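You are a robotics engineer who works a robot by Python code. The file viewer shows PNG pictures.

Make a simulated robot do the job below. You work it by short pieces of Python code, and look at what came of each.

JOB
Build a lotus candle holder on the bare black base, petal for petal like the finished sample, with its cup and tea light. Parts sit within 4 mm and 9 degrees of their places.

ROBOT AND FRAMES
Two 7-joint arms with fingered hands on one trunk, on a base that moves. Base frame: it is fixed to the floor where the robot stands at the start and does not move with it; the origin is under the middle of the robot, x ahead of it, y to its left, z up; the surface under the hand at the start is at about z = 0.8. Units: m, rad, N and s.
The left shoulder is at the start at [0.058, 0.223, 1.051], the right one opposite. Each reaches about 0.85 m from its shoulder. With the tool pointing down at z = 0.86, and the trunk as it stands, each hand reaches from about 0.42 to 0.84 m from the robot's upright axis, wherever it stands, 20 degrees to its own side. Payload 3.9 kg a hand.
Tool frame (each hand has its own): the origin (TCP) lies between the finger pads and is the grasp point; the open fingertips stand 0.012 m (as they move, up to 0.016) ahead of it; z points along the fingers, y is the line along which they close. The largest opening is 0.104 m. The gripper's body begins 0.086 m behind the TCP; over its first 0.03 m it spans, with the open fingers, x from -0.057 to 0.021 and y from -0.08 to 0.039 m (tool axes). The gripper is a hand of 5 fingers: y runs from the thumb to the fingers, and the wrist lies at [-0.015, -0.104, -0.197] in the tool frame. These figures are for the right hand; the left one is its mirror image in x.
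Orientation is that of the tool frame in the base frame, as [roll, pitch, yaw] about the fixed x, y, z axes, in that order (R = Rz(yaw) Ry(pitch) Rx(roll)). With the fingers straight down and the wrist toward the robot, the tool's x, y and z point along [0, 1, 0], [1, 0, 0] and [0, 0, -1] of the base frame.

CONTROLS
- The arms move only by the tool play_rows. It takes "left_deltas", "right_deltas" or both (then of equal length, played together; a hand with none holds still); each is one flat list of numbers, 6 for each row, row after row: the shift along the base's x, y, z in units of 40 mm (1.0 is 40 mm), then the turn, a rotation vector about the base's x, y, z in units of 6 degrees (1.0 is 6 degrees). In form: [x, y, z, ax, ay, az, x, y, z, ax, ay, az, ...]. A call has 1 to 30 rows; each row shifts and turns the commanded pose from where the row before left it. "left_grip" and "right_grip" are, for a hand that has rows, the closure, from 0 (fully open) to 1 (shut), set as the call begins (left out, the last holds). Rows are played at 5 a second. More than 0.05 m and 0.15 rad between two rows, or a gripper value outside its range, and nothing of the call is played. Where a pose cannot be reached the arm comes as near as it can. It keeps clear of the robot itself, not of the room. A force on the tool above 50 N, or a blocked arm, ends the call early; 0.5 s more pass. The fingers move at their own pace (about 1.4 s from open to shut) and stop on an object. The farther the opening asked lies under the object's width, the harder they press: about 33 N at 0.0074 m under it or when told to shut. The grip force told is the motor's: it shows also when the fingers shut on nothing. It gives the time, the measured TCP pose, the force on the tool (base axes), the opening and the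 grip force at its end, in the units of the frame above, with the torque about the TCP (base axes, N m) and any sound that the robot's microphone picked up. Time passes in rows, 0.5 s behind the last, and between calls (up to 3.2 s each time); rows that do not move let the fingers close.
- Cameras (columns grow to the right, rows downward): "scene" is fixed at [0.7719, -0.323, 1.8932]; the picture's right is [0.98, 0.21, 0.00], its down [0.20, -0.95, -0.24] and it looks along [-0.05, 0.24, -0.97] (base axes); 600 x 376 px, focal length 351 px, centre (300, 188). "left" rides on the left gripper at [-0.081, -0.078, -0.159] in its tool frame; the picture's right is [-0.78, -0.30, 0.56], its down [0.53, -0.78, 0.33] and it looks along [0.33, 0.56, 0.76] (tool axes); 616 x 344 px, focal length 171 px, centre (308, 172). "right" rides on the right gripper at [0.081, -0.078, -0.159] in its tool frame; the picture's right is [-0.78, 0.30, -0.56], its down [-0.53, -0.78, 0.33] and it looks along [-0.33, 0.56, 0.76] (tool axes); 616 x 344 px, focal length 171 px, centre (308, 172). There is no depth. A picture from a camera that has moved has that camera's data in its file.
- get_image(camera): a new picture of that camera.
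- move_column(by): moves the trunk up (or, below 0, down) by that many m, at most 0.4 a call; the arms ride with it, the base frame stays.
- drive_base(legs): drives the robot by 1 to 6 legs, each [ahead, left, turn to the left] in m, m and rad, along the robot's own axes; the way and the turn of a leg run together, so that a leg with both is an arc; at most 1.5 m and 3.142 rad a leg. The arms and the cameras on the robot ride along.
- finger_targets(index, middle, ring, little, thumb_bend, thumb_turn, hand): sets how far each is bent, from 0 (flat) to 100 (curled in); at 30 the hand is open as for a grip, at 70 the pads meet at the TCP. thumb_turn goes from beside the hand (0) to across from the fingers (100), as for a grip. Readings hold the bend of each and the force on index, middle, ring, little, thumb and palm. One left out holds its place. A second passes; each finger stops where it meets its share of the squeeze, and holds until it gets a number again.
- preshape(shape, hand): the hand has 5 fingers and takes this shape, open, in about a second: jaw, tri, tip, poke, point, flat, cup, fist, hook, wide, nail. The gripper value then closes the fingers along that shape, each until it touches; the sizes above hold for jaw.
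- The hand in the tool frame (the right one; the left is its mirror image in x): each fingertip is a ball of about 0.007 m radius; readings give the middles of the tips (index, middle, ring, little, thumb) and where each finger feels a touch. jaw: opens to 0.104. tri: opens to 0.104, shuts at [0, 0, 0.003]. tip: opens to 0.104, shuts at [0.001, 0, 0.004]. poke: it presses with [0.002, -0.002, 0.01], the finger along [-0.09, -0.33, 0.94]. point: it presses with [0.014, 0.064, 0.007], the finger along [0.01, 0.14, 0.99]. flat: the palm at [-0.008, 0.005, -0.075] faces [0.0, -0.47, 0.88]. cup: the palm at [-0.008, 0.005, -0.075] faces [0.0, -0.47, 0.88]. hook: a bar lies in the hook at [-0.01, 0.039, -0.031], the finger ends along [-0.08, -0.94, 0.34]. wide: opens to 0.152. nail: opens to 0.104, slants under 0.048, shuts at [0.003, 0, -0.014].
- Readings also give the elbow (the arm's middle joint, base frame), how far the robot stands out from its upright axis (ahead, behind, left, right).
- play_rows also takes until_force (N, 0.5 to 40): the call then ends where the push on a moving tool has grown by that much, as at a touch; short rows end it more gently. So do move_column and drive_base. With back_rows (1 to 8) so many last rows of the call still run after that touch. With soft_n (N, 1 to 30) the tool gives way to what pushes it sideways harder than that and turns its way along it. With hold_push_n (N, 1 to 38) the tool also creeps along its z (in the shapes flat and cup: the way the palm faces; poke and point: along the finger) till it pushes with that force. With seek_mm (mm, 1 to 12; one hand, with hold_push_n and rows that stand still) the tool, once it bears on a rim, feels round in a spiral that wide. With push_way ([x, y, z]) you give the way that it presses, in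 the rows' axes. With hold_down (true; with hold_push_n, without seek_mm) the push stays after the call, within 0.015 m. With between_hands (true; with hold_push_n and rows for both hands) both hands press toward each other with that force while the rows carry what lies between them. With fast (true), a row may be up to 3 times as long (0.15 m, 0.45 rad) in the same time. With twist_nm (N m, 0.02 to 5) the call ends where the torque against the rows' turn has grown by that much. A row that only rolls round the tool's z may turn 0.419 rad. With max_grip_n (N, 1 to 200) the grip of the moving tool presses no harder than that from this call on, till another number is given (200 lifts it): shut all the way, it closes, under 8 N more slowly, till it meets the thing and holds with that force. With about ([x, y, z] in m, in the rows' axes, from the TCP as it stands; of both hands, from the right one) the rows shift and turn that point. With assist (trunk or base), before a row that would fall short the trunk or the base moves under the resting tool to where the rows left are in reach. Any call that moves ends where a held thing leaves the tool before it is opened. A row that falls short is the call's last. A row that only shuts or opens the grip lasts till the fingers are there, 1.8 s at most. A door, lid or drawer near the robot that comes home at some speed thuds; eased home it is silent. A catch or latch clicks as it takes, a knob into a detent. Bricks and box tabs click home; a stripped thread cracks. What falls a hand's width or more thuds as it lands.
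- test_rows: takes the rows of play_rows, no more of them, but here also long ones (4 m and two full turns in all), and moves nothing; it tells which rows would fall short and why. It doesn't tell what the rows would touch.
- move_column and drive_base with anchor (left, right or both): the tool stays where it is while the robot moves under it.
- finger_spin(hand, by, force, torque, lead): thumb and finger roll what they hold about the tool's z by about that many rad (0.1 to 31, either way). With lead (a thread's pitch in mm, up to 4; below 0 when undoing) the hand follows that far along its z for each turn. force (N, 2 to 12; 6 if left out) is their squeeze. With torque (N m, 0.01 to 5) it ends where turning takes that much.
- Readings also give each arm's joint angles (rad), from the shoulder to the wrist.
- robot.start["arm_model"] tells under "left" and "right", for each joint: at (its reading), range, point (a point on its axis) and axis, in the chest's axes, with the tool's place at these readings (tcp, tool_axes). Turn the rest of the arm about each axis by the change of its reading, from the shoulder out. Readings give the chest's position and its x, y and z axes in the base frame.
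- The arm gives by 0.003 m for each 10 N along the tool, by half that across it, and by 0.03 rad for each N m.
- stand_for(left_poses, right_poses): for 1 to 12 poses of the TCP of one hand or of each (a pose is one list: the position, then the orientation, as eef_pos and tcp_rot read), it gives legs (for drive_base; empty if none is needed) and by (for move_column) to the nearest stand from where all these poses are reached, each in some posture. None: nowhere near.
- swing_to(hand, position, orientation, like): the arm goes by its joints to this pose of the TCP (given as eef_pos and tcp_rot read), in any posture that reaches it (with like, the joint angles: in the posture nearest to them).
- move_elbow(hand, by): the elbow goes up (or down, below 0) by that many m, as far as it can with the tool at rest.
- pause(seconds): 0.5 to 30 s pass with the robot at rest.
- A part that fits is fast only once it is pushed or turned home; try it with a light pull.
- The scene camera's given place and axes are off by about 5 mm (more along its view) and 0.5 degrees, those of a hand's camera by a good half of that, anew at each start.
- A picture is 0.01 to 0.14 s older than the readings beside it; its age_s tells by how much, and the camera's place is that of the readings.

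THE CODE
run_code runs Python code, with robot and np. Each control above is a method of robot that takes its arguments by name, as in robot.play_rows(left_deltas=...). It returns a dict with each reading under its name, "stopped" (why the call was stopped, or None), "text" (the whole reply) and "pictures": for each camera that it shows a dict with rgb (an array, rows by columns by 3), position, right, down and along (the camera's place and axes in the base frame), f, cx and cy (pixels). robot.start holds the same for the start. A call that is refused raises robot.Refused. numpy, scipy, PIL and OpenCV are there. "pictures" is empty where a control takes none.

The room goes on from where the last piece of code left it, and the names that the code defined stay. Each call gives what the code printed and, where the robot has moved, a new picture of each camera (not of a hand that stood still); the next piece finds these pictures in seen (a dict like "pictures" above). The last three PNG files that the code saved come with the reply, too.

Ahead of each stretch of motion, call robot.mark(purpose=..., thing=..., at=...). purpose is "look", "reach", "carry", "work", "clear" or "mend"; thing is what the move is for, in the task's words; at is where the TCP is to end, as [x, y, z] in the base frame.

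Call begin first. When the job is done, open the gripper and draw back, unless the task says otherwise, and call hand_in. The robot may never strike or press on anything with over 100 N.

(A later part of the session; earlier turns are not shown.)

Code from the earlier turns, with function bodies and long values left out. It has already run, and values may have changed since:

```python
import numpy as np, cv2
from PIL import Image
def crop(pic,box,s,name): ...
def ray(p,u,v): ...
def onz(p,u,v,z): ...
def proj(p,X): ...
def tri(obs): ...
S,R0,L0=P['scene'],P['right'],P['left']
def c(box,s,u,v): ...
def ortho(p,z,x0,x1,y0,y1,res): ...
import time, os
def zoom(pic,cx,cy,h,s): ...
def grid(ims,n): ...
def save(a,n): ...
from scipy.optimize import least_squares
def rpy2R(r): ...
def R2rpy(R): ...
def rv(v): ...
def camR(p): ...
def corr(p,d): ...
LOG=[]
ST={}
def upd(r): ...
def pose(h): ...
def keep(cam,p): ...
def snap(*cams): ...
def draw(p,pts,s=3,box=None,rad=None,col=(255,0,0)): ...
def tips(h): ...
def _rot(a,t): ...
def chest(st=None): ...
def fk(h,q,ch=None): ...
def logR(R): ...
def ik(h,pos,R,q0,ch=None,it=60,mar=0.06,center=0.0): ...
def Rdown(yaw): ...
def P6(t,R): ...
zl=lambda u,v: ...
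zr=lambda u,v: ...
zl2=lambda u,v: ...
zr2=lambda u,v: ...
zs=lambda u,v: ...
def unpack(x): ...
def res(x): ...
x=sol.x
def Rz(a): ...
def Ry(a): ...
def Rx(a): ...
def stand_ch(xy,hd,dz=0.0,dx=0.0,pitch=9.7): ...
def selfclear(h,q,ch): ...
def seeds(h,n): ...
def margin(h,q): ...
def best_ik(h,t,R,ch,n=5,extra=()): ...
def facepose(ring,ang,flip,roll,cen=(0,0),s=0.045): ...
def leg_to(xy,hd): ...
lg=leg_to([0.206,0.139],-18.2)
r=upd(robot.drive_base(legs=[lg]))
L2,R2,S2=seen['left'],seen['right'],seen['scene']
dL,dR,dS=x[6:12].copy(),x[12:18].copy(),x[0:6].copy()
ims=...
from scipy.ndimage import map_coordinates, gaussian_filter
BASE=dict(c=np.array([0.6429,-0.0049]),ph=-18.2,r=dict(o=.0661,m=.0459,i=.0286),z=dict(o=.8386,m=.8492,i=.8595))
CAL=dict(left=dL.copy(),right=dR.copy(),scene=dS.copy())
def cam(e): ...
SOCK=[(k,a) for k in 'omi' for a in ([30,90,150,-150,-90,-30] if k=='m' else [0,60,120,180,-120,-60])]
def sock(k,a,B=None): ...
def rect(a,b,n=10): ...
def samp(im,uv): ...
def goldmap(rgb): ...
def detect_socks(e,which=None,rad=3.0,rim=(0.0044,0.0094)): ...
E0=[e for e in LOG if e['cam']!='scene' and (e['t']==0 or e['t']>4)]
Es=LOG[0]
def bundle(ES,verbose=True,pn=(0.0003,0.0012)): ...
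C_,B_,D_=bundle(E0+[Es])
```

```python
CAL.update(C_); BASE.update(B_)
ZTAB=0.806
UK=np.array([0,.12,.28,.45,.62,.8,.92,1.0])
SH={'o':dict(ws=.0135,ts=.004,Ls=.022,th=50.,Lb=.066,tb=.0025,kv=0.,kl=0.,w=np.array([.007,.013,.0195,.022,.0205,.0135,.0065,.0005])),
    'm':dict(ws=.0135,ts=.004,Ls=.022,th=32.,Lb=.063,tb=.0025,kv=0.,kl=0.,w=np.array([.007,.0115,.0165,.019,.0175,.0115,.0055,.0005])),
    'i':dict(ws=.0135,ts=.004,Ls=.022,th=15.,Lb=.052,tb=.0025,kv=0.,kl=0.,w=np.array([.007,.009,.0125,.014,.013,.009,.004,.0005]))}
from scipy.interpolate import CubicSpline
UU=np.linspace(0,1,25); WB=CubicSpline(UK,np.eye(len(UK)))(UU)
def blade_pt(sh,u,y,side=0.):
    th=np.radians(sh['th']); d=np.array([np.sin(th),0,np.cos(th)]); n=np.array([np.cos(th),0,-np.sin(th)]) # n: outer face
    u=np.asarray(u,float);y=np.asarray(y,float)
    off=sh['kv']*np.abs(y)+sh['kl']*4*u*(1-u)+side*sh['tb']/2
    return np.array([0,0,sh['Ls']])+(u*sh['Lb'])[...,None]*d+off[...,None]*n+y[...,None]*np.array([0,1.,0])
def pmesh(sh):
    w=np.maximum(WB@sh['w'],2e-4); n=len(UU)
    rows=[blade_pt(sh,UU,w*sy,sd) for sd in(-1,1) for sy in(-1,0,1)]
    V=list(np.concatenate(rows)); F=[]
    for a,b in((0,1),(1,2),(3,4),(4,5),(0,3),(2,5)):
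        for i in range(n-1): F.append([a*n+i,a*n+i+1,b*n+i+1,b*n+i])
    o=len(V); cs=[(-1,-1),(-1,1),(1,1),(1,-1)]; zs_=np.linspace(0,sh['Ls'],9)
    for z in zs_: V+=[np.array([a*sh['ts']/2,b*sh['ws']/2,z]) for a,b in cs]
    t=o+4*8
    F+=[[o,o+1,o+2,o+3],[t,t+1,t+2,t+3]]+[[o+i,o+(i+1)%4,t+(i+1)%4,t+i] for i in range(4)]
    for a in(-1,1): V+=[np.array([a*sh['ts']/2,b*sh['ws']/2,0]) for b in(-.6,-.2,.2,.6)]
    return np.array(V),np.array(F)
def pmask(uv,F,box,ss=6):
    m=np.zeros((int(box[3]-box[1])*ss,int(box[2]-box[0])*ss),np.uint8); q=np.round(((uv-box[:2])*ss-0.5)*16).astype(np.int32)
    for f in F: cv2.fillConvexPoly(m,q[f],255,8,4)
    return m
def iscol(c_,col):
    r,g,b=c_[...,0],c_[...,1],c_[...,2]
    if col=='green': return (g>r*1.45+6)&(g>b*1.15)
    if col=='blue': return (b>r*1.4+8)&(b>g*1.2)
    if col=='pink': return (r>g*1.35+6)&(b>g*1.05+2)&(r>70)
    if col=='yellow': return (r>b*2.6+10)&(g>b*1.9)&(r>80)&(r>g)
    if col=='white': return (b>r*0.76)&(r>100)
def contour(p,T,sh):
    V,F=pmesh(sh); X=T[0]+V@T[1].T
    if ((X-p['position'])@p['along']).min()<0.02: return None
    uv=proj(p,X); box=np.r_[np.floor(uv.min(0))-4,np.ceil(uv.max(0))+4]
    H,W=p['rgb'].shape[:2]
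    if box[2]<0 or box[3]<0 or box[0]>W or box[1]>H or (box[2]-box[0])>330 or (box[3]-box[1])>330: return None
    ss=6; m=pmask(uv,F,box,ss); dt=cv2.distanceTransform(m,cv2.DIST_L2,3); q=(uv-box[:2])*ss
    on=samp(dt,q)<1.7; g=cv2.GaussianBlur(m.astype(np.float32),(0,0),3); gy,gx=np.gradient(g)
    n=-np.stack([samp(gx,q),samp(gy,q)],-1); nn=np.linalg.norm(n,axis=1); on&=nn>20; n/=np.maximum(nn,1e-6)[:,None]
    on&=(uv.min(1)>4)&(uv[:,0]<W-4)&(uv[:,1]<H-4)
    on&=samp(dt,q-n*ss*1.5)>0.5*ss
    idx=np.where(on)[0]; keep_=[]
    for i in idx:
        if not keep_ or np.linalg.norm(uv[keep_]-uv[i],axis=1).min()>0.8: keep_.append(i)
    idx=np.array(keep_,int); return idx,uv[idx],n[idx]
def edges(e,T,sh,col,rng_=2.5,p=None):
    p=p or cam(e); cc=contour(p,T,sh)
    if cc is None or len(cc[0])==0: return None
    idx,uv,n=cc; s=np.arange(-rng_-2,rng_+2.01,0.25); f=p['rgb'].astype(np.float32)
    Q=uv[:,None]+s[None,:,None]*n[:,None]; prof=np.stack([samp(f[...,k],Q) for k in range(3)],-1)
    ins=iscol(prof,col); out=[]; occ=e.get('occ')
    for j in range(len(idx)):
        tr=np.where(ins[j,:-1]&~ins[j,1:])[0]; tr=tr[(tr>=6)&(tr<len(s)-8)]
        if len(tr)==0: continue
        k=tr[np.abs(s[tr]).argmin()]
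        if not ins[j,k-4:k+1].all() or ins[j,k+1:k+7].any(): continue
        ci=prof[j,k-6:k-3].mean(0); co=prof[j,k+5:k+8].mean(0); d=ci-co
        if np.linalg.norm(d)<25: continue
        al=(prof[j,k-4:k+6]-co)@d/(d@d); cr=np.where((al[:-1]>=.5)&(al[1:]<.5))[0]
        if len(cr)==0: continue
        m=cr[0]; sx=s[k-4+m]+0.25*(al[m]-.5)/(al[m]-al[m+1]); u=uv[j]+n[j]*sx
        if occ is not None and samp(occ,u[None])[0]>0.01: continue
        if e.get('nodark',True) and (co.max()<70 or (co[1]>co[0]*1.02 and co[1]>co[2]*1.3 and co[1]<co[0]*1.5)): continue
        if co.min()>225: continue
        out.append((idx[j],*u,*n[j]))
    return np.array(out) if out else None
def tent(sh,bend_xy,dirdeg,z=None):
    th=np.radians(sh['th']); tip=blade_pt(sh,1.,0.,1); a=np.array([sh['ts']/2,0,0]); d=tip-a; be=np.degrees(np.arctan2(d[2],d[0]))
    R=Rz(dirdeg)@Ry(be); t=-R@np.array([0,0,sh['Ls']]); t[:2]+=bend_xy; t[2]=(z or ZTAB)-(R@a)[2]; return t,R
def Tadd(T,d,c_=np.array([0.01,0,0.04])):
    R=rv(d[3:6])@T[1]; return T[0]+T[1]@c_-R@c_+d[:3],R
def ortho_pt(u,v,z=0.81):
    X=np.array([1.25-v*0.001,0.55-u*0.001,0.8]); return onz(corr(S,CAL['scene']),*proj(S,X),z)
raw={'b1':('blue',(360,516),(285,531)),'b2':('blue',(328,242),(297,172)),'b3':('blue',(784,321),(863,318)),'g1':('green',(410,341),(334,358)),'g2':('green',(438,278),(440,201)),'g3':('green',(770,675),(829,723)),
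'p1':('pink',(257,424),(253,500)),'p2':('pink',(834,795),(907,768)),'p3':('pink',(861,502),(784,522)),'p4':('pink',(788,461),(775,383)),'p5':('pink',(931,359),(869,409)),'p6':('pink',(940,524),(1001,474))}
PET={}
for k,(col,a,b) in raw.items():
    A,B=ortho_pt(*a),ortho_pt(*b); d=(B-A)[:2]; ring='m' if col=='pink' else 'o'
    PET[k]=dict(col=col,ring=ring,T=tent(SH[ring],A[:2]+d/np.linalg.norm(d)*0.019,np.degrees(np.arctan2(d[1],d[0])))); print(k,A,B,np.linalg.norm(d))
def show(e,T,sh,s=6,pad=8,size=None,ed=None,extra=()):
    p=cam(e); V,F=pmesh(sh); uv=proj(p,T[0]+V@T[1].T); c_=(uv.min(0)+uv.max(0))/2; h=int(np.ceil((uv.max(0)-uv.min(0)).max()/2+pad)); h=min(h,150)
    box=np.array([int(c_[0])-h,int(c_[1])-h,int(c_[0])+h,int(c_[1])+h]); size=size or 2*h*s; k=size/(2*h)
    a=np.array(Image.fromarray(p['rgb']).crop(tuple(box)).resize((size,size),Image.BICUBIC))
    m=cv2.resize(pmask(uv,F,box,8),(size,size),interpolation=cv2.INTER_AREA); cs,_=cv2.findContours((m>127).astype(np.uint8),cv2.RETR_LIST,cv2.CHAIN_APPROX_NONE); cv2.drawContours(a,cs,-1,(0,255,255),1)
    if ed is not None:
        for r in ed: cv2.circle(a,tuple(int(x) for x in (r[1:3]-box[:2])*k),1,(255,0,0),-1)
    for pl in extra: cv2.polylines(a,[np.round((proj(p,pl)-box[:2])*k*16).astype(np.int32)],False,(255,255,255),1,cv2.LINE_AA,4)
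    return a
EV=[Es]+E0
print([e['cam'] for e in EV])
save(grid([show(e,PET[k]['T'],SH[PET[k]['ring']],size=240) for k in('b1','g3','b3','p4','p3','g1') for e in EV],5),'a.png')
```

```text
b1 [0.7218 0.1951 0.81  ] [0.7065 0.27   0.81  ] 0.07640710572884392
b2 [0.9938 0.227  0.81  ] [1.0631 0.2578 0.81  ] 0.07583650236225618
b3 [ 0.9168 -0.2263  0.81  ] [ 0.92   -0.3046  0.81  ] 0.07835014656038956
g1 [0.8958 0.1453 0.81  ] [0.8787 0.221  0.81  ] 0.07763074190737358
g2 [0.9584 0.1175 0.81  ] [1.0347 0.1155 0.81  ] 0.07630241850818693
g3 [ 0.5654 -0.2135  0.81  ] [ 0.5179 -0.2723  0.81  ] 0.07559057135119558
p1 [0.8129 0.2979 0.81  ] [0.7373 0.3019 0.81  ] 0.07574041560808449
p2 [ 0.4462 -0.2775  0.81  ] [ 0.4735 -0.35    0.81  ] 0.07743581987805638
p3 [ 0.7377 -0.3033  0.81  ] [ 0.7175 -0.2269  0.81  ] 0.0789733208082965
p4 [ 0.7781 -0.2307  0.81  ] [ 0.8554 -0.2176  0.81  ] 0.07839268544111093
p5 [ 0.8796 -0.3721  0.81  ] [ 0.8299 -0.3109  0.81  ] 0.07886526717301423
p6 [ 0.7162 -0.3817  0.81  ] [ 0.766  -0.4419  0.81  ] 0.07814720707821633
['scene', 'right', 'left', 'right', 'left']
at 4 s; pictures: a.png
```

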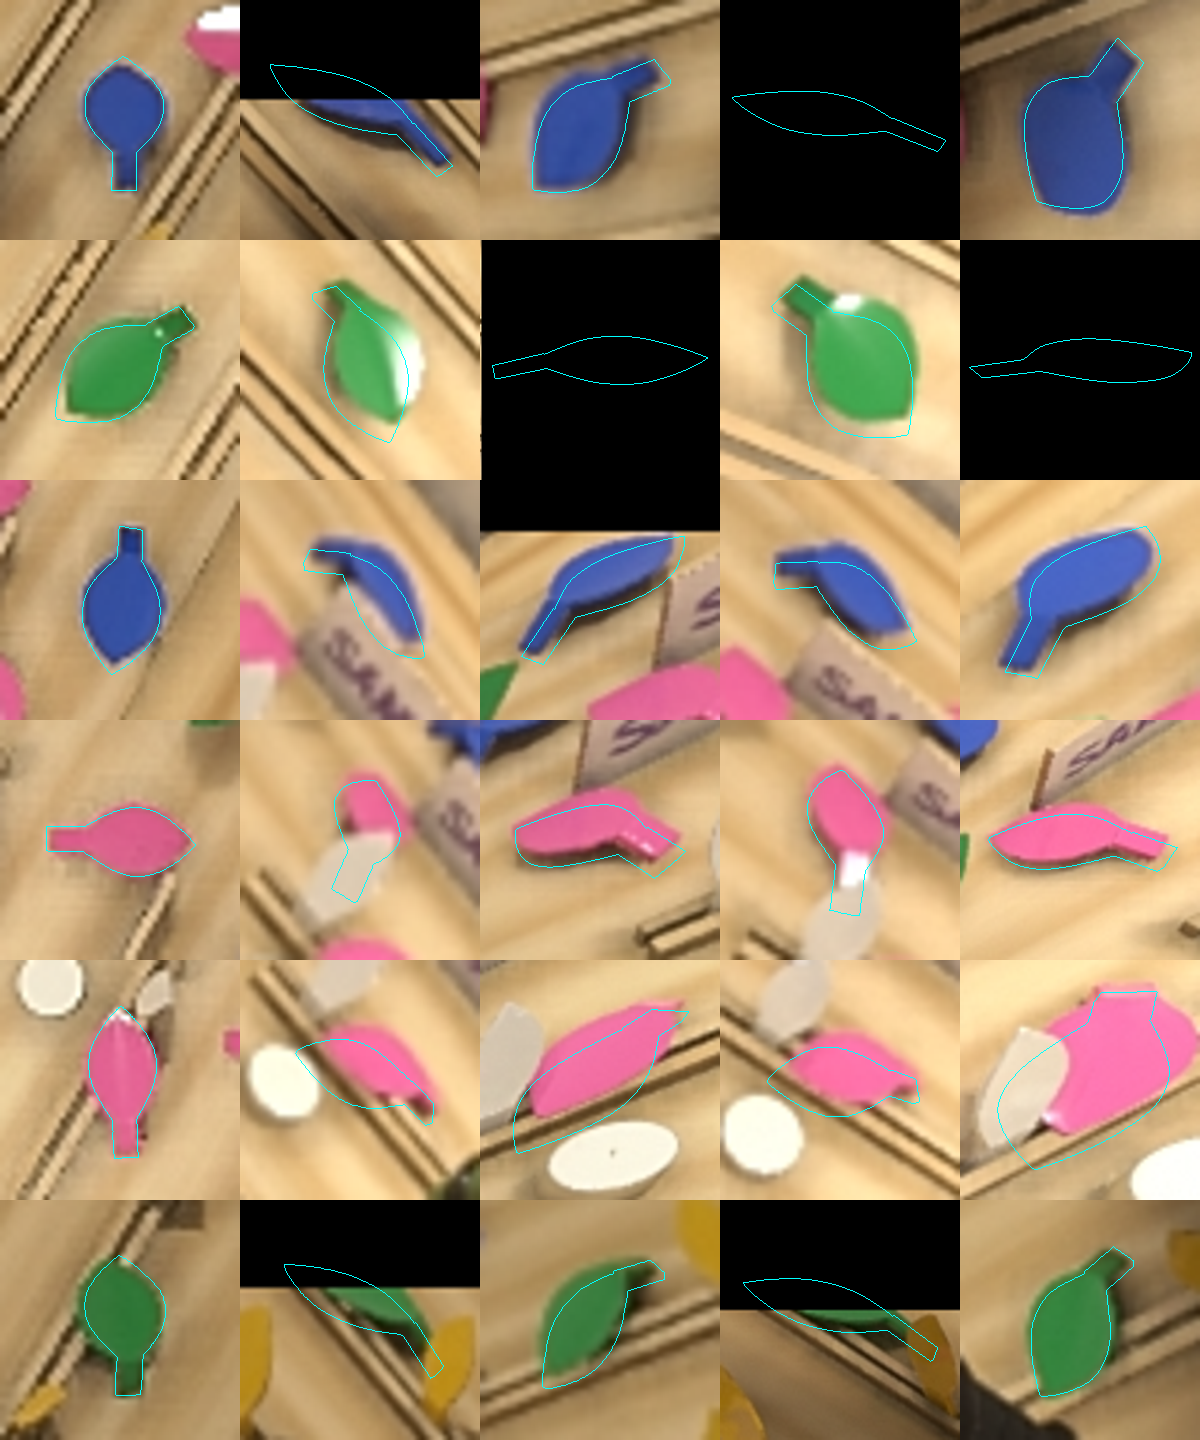

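```python
SK=['ws','ts','Ls','th','Lb','tb','kv','kl']; SS=np.r_[.002,.0015,.004,6,.005,.001,.15,.003,[.003]*7,.001]
def sh2v(sh): return np.r_[[sh[k] for k in SK],sh['w']]
def v2sh(v): d=dict(zip(SK,map(float,v[:8]))); d['w']=np.array(v[8:]); return d
def fit(items,sh,shape=False,iters=(4,3,2.5,2,2),prior=(0.01,0.3),sh0=None,verbose=False):
    # items: list of dict(T, col, views=[e or (e,Tlink)]); Tlink maps the fitted frame to the world (hand-held petals)
    v0=sh2v(sh0 or sh); T0=[it['T'] for it in items]
    def W(T,L): return T if L is None else (L[0]+L[1]@T[0],L[1]@T[1])
    for rg in iters:
        obs=[]
        for i,it in enumerate(items):
            it['n']=[]
            for e in it['views']:
                e,L=e if isinstance(e,tuple) else (e,None); p=cam(e); ed=edges(e,W(it['T'],L),sh,it['col'],rg,p); it['n'].append(0 if ed is None else len(ed))
                if ed is not None and len(ed)>4: obs.append((i,p,L,ed,0.5 if e['cam']=='scene' else 0.3))
        n=len(items); vs=sh2v(sh); V0=pmesh(sh)[0]; no=len(obs)
        def res(x):
            V=pmesh(v2sh(vs+x[6*n+2*no:]*SS))[0] if shape else V0; out=[]
            Ts=[Tadd(it['T'],x[6*i:6*i+6]) for i,it in enumerate(items)]
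            for j,(i,p,L,ed,sg) in enumerate(obs):
                T=W(Ts[i],L); uv=proj(p,T[0]+V[ed[:,0].astype(int)]@T[1].T)+x[6*n+2*j:6*n+2*j+2]
                out.append(((uv-ed[:,1:3])*ed[:,3:5]).sum(1)/sg); out.append(x[6*n+2*j:6*n+2*j+2]/0.12)
            for i in range(n):
                c_=np.array([.01,0,.04]); out+= [(Ts[i][0]+Ts[i][1]@c_-T0[i][0]-T0[i][1]@c_)/prior[0],logR(Ts[i][1]@T0[i][1].T)/prior[1]]
                if items[i].get('con'): out.append(items[i]['con'](Ts[i],V))
            if shape: out.append(((vs+x[6*n+2*no:]*SS)-v0)/SS*2)
            return np.concatenate(out)
        N=6*n+2*no+(len(vs) if shape else 0)
        s=least_squares(res,np.zeros(N),loss='soft_l1',x_scale='jac',max_nfev=12)
        for i,it in enumerate(items): it['T']=Tadd(it['T'],s.x[6*i:6*i+6])
        if shape: sh=v2sh(vs+s.x[6*n+2*no:]*SS)
    sd=np.sqrt(np.diag(np.linalg.pinv(s.jac.T@s.jac)))
    for i,it in enumerate(items): it['sd']=sd[6*i:6*i+6]; it['rms']=np.sqrt(np.mean(s.fun**2))
    if verbose: print('rms',np.sqrt(np.mean(s.fun**2)),{k:np.round(v,4) for k,v in sh.items()})
    return sh
def desc(T,sh):
    R=T[1]; V=T[0]+pmesh(sh)[0]@R.T; d=blade_pt(sh,1.,0.)@R.T
    return 'bend %s dir %.1f beta %.1f roll %.1f zmin %.4f stem %.4f tip %.4f'%(T[0]+R[:,2]*sh['Ls'],np.degrees(np.arctan2(-R[0,1],R[1,1])),np.degrees(np.arctan2(-R[2,0],R[2,2])),np.degrees(np.arcsin(R[2,1])),V[:,2].min(),V[150:154,2].min(),V[124,2])
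t0=time.time()
for k,it in PET.items(): it['views']=EV; it['T']=(it['T'][0]+[0,0,0.004],it['T'][1])
SAM={}
for k,a in SOCK:
    if k=='i': continue
    B=dict(BASE,c=np.array([.879,-.051]),ph=11.2); t,R=sock(k,a,B); SAM[(k,a)]=dict(ring=k,col='pink' if k=='m' else('green' if a%120==0 else 'blue'),T=(t+[0,0,-0.016],R),views=EV)
for ring in 'om':
    its=[it for it in PET.values() if it['ring']==ring]
    for it in its: fit([it],SH[ring],iters=(4,3))
    if ring=='o':
        sm=[it for it in SAM.values() if it['ring']==ring]
        for it in sm: fit([it],SH[ring],iters=(4,3),prior=(0.004,0.08))
    SH[ring]=fit(its,SH[ring],shape=True,iters=(3,2.5,2),verbose=True)
for k,it in PET.items(): print(k,desc(it['T'],SH[it['ring']]),it['n'])
print(time.time()-t0)
save(grid([show(e,PET[k]['T'],SH[PET[k]['ring']],size=240) for k in('b1','g3','b3','p4','p3','g1') for e in EV],5),'a.png')
```

```text
rms 0.8469554876184048 {'ws': np.float64(0.0127), 'ts': np.float64(0.0033), 'Ls': np.float64(0.0199), 'th': np.float64(55.938), 'Lb': np.float64(0.0616), 'tb': np.float64(0.0004), 'kv': np.float64(-0.0495), 'kl': np.float64(-0.0026), 'w': array([0.0075, 0.0143, 0.021 , 0.0229, 0.0212, 0.0145, 0.0074, 0.0006])}
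rms 1.2436021608104142 {'ws': np.float64(0.0133), 'ts': np.float64(0.0008), 'Ls': np.float64(0.0214), 'th': np.float64(40.7531), 'Lb': np.float64(0.0592), 'tb': np.float64(0.0002), 'kv': np.float64(0.0481), 'kl': np.float64(-0.0039), 'w': array([0.0072, 0.0127, 0.0176, 0.0193, 0.0175, 0.0126, 0.0067, 0.0007])}
b1 bend [0.7191 0.2118 0.8273] dir 106.3 beta 45.1 roll 0.6 zmin 0.8121 stem 0.8121 tip 0.8153 [48, 17, 63, 0, 68]
b2 bend [1.0085 0.2369 0.8241] dir 26.3 beta 47.0 roll 1.0 zmin 0.8092 stem 0.8092 tip 0.8101 [34, 0, 33, 0, 14]
b3 bend [ 0.9195 -0.2418  0.8267] dir -88.4 beta 45.9 roll -0.5 zmin 0.8116 stem 0.8116 tip 0.8138 [60, 34, 40, 51, 65]
g1 bend [0.8912 0.1602 0.828 ] dir 111.7 beta 38.8 roll 1.5 zmin 0.8113 stem 0.8113 tip 0.8227 [43, 0, 33, 0, 34]
g2 bend [0.974  0.1176 0.8266] dir 2.0 beta 48.9 roll 0.5 zmin 0.8106 stem 0.8122 tip 0.8106 [43, 9, 9, 7, 48]
g3 bend [ 0.5583 -0.2275  0.828 ] dir -128.8 beta 46.4 roll -2.0 zmin 0.8129 stem 0.8129 tip 0.8146 [51, 14, 0, 48, 0]
p1 bend [0.7948 0.2951 0.8248] dir -177.1 beta 52.3 roll -9.2 zmin 0.8106 stem 0.8106 tip 0.8217 [36, 0, 42, 0, 59]
p2 bend [ 0.4554 -0.2935  0.8311] dir -69.4 beta 51.5 roll -0.7 zmin 0.8175 stem 0.8175 tip 0.8287 [56, 70, 0, 39, 0]
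p3 bend [ 0.7351 -0.2862  0.8271] dir 106.6 beta 51.9 roll -1.1 zmin 0.8135 stem 0.8135 tip 0.8243 [65, 41, 59, 59, 48]
p4 bend [ 0.7999 -0.2275  0.8245] dir 12.7 beta 61.3 roll -3.4 zmin 0.8120 stem 0.8136 tip 0.8121 [62, 25, 66, 34, 70]
p5 bend [ 0.8707 -0.3559  0.8243] dir 127.9 beta 61.3 roll 2.5 zmin 0.8119 stem 0.8135 tip 0.8119 [67, 0, 3, 11, 45]
p6 bend [ 0.7292 -0.3957  0.8261] dir -52.0 beta 64.1 roll 0.2 zmin 0.8108 stem 0.8164 tip 0.8108 [69, 0, 0, 14, 0]
16.573723316192627
at 4 s; pictures: a.png
```

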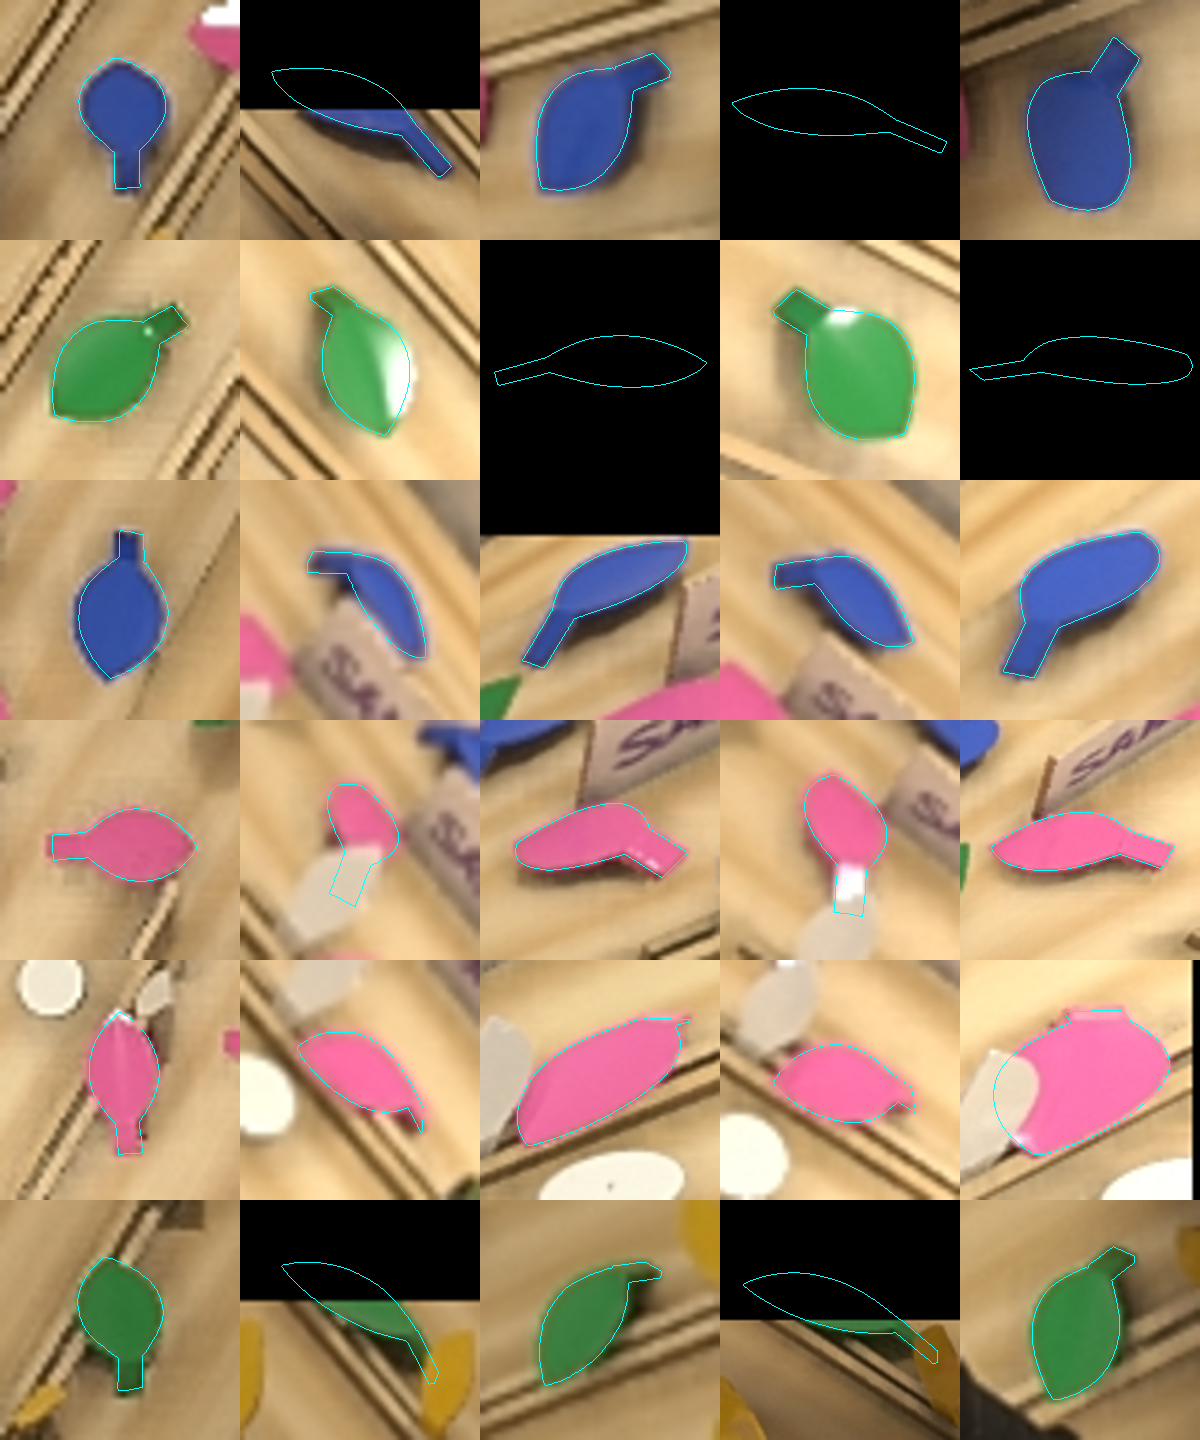

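```python
ZTAB=0.811
TC=np.r_[BASE['c'],0]; TR=Rz(-18.03)
def t2w(a,l,z): return TC+TR@np.array([a,l,z])
def w2t(X): return (np.asarray(X)-TC)@TR
def orthoT(p,z,a0,a1,l0,l1,res,gridl=0.05):
    As=np.arange(a1,a0,-res)-res/2; Ls=np.arange(l1,l0,-res)-res/2; Lg,Ag=np.meshgrid(Ls,As)
    X=TC+np.stack([Ag,Lg,np.full_like(Ag,z)],-1)@TR.T; uv=proj(p,X).astype(np.float32)-0.5
    im=cv2.remap(p['rgb'],uv[...,0],uv[...,1],cv2.INTER_CUBIC)
    if gridl:
        for a in np.arange(np.ceil(a0/gridl),a1/gridl)*gridl:
            for l in np.arange(np.ceil(l0/gridl),l1/gridl)*gridl: cv2.circle(im,(int((l1-l)/res),int((a1-a)/res)),1,(255,0,0),-1)
            cv2.putText(im,'%.2f'%a,(0,int((a1-a)/res)+4),0,0.4,(0,0,255),1)
        for l in np.arange(np.ceil(l0/gridl),l1/gridl)*gridl: cv2.putText(im,'%.2f'%l,(int((l1-l)/res)-16,10),0,0.4,(0,0,255),1)
    return im
save(orthoT(cam(Es),0.811,-0.16,0.42,-0.46,0.48,0.0006),'a.png')
save(np.vstack([draw(L0,[],7,(270,95,390,225)),]),'b.png')
save(np.hstack([draw(R2,[],6,(230,85,360,310)),draw(L2,[],6,(270,160,420,344)).repeat(1,0)[:1350] if False else np.pad(draw(L2,[],6,(270,160,420,344)),((0,246),(0,0),(0,0)))]),'c.png')
```

```text
at 4 s; pictures: a.png, b.png, c.png
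```

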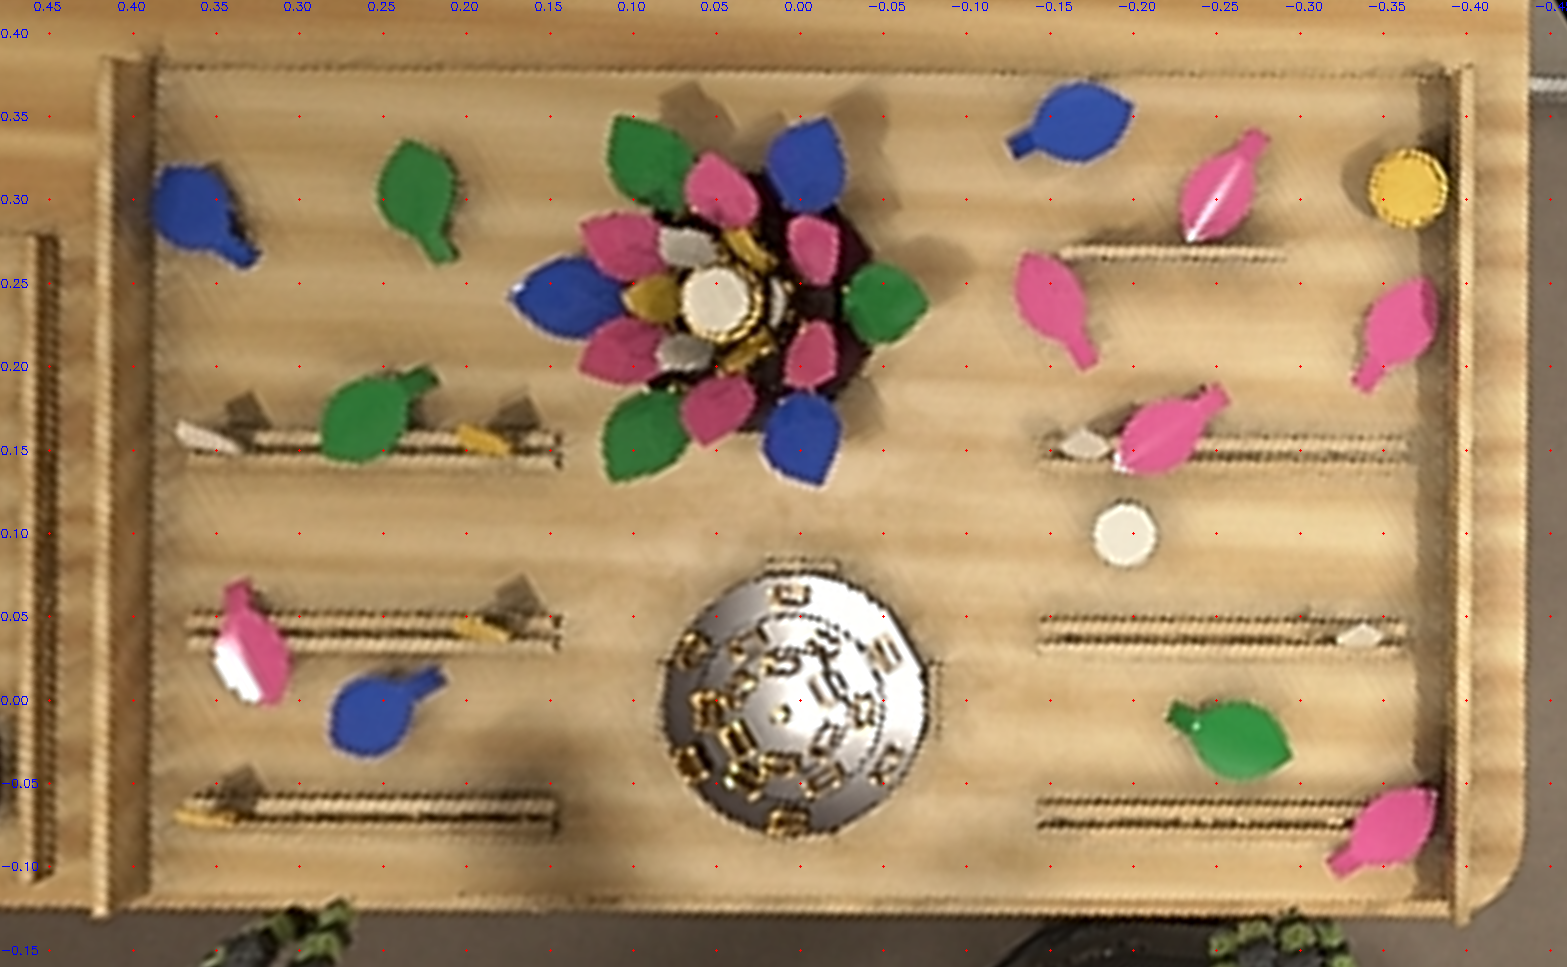

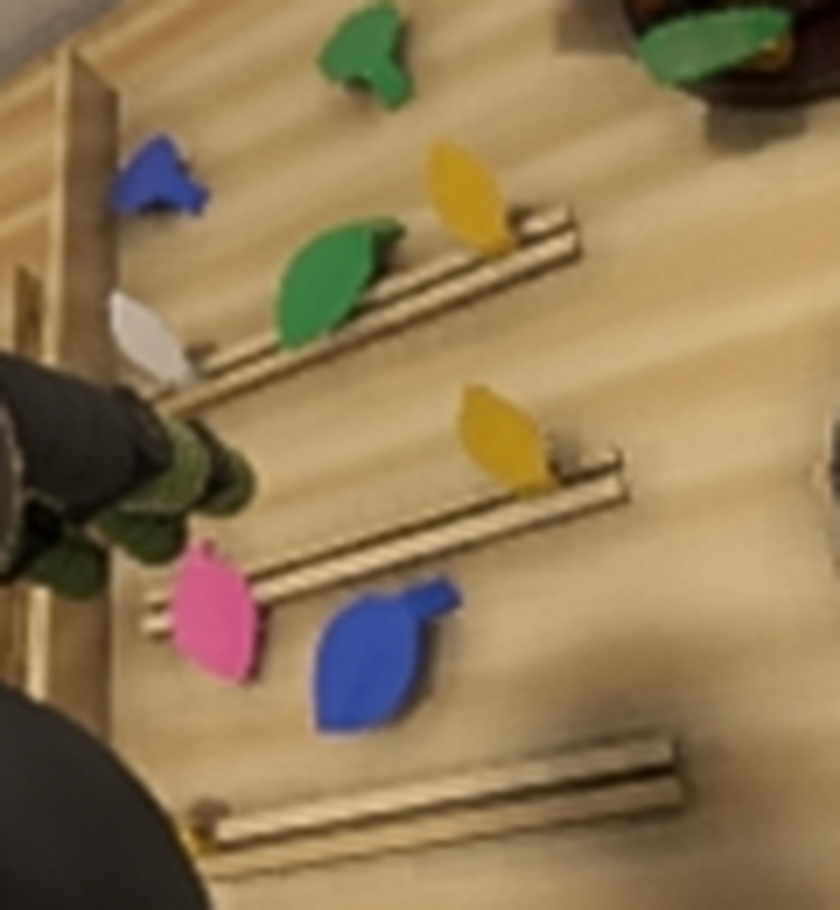

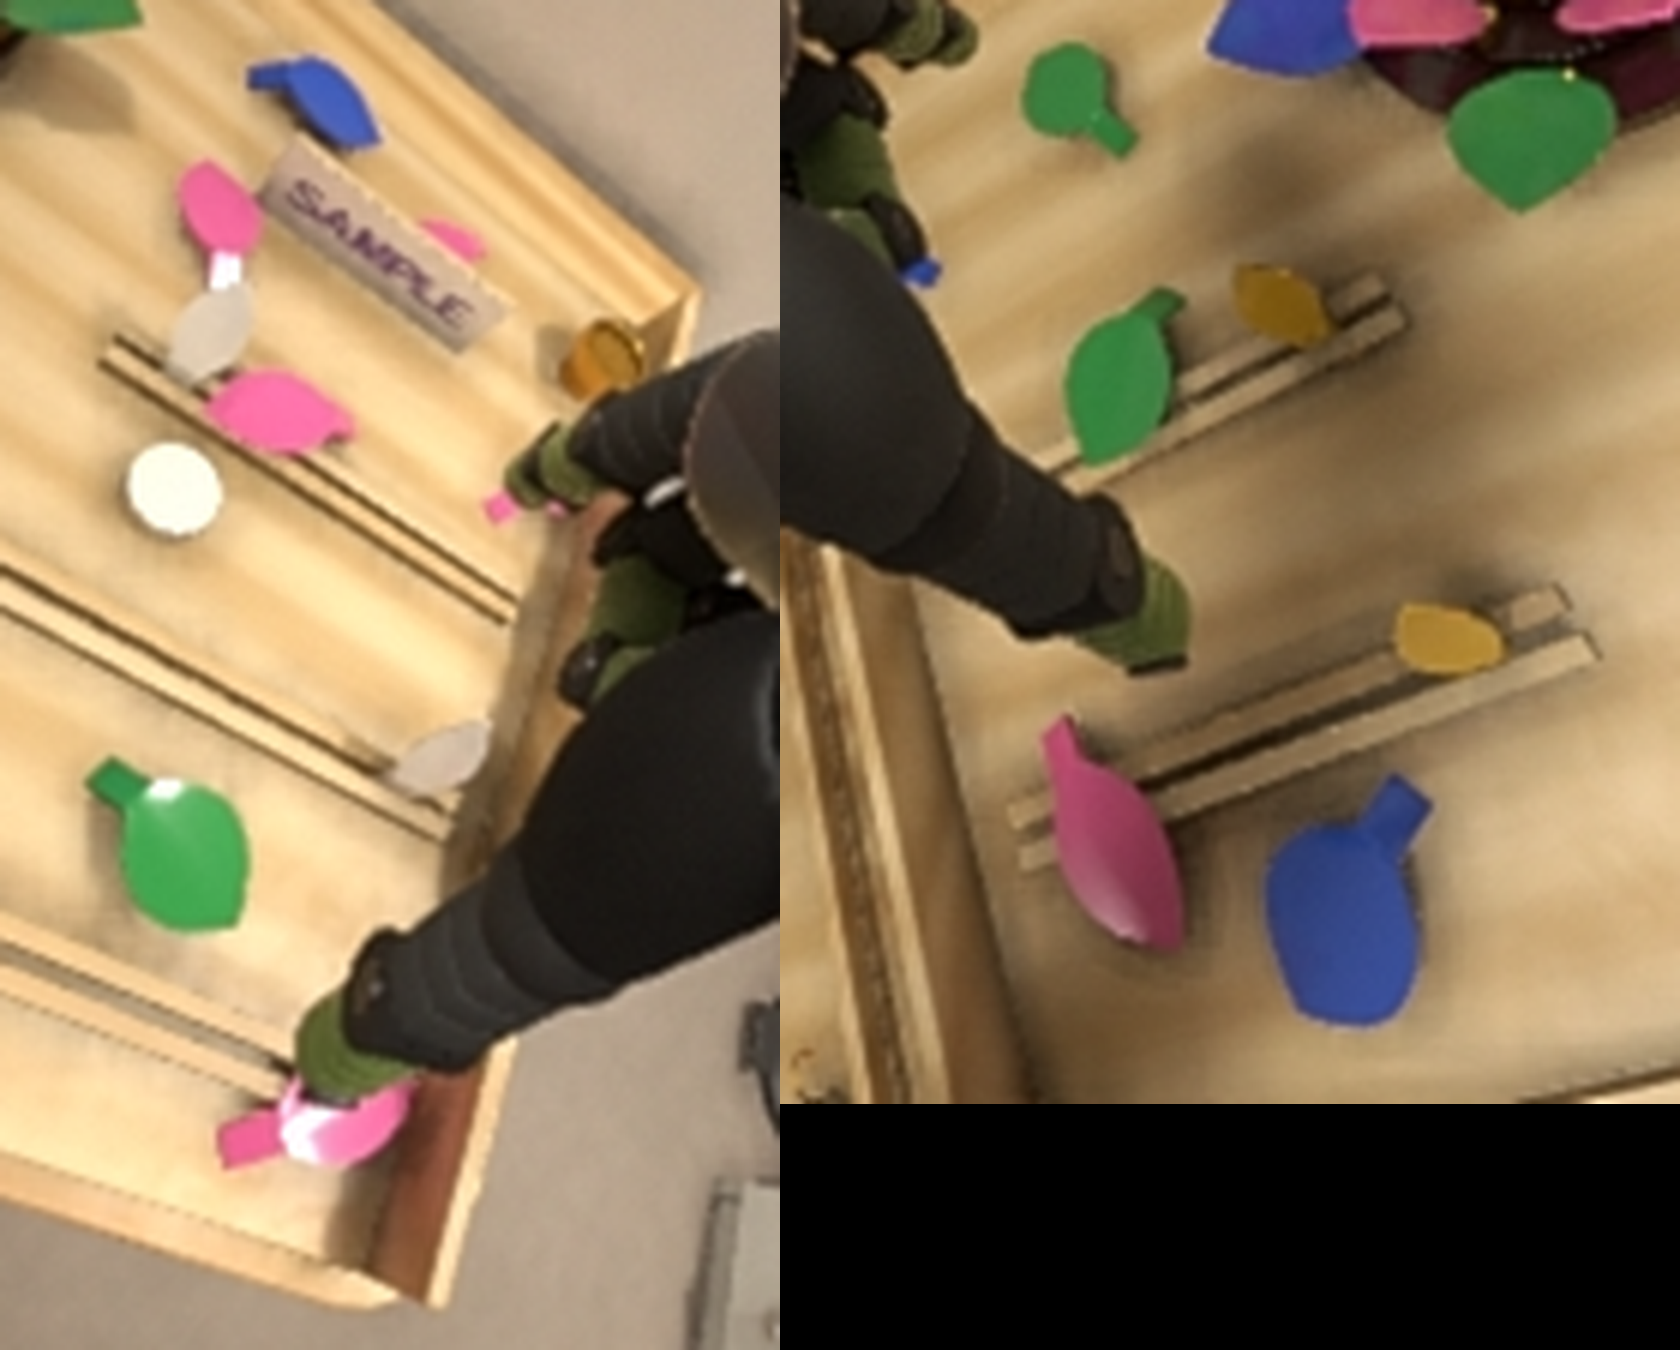

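```python
from scipy.spatial import cKDTree
def chain(pts_,step=0.006):
    out=[]
    for a,b in zip(pts_[:-1],pts_[1:]):
        a,b=np.array(a,float),np.array(b,float); n=max(2,int(np.linalg.norm(a[:3]-b[:3])/max(step,0.5*min(a[3],b[3])))+1); out+=list(np.linspace(a,b,n))
    return out
def handsph(h,w):
    yt=w/2+0.007; S_=[]
    tip=np.array([0,yt,0.003]); mcp=np.array([0.008,0.03,-0.072]); pip=(tip+mcp)/2+[0,0.011,-0.002]
    S_+=chain([[*tip,.0075],[*(tip*0.6+pip*0.4),.0085],[*pip,.0095],[*mcp,.012]])
    tip=np.array([0,-yt,0.003]); cmc=np.array([0.008,-0.027,-0.092]); ip=tip*0.66+cmc*0.34+[0,-0.005,0]
    S_+=chain([[*tip,.0075],[*ip,.0105],[*(ip*0.5+cmc*0.5),.0135],[*cmc,.017]])
    for x_,tp,dz in((-.011,(-.009,-.004,-.047),0),(-.028,(-.025,-.007,-.055),-.006),(-.045,(-.037,-.008,-.063),-.016)):
        S_+=chain([[*tp,.0075],[x_,0.01,-0.031+dz,.009],[x_,0.027,-0.034+dz,.0095],[x_,0.03,-0.072+dz/2,.012]])
    for x_ in(0.006,-0.017,-0.04): S_+=chain([[x_,0.02,-0.08,.017],[x_*0.9,-0.03,-0.108,.02]])
    S_+=chain([[-.015,-.035,-.115,.033],[-.015,-.0715,-.153,.04],[-.015,-.1045,-.197,.052]])
    S_+=chain([[0,-.075,-.16,.008],[.081,-.08,-.165,.008]])+[np.array([.085,-.085,-.169,.024])]
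    S_=np.array(S_)
    if h=='left': S_[:,0]*=-1
    return S_
def boxpts(a0,a1,l0,l1,z0,z1,s=0.004):
    g=np.meshgrid(*[np.linspace(u,v,max(2,int(abs(v-u)/s)+1)) for u,v in((a0,a1),(l0,l1),(z0,z1))]); return TC+np.stack(g,-1).reshape(-1,3)@TR.T
def cylpts(c_,r_,z0,z1):
    return np.array([[c_[0]+rr*np.cos(a),c_[1]+rr*np.sin(a),z] for z in np.arange(z1,z0-1e-6,-0.004) for rr in([r_] if z<z1 else np.arange(r_,0,-0.005)) for a in np.linspace(0,6.283,int(rr*1600)+2)])
def petpts(T,sh):
    w=WB@sh['w']; return T[0]+np.vstack([blade_pt(sh,UU,w*s) for s in np.linspace(-1,1,9)]+[pmesh(sh)[0][150:]])@T[1].T
OBS={}
OBS['walls']=np.vstack([boxpts(-.13,.38,.39,.398,.815,.851),boxpts(-.13,.38,-.398,-.39,.815,.851)])
OBS['racks']=np.vstack([boxpts(a-.01,a+.01,s*.143,s*.365,.817,.821) for a in(-.068,.04,.148) for s in(1,-1)])
OBS['sign']=boxpts(.263,.269,-.29,-.155,.815,.862)
SC=np.array([.879,-.051])
OBS['dream']=boxpts(-.1,.3,.44,.7,.845,.85,0.01)
def basepts(B):
    out=[cylpts(B['c'],.077,.812,.824),cylpts(B['c'],.056,.826,.835),cylpts(B['c'],.037,.836,.845),cylpts(B['c'],.004,.846,.856)]
    for k,a in SOCK:
        t,R=sock(k,a,B); out+=[t+rect(.005,.0105,6)@R.T-[0,0,dz] for dz in(0,.005,.01)]
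    return np.vstack(out)
OBS['base']=basepts(BASE)
OBS['cup']=cylpts(t2w(.303,-.362,0),.024,.812,.845); OBS['tea']=cylpts(t2w(.1,-.196,0),.019,.812,.829)
SH['i'].update(th=18.,Ls=.02,ws=.013,Lb=.05,kl=-.002)
for k,(col,a,l) in dict(y1=('yellow',.148,.175),y2=('yellow',.04,.175),y3=('yellow',-.068,.335),w1=('white',.148,.335),w2=('white',.148,-.175),w3=('white',.04,-.335)).items():
    PET[k]=dict(col=col,ring='i',T=(t2w(a,l,ZTAB),TR@Rz(0)),views=EV)
ks=['y1','y2','y3','w1','w2','w3']
save(grid([show(e,PET[k]['T'],SH['i'],size=240) for k in ks for e in EV],5),'a.png')
def drawhand(e,h,w=None,s=3,box=None,T=None):
    p=cam(e); st=e['st']; t,R=T or (np.array(st[h+'_eef_pos']),rpy2R(st[h+'_tcp_rot'])); a=draw(p,[],s,box); box=box or(0,0)
    m=np.zeros(a.shape[:2],np.uint8)
    for sp in handsph(h,st[h+'_width'] if w is None else w):
        X=t+R@sp[:3]; z=(X-p['position'])@p['along']
        if z>sp[3]*1.3+0.01:
            d=X-p['position']; d/=np.linalg.norm(d); u=np.cross(d,[.3,.5,.8]); u/=np.linalg.norm(u); v=np.cross(d,u); an=np.linspace(0,6.283,20)
            cv2.fillConvexPoly(m,np.clip((proj(p,X+sp[3]*(np.cos(an)[:,None]*u+np.sin(an)[:,None]*v))-box[:2])*s,-5000,5000).astype(np.int32),255)
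    cv2.drawContours(a,cv2.findContours(m,cv2.RETR_LIST,cv2.CHAIN_APPROX_NONE)[0],-1,(255,0,0),1); return a
save(np.hstack([drawhand(Es,'left',s=6,box=(190,0,310,110)),drawhand(Es,'right',s=6,box=(100,150,220,260))]),'b.png')
save(np.vstack([drawhand(E0[2],'right',s=2),drawhand(E0[3],'left',s=2)]),'c.png')
```

```text
at 4 s; pictures: a.png, b.png, c.png
```

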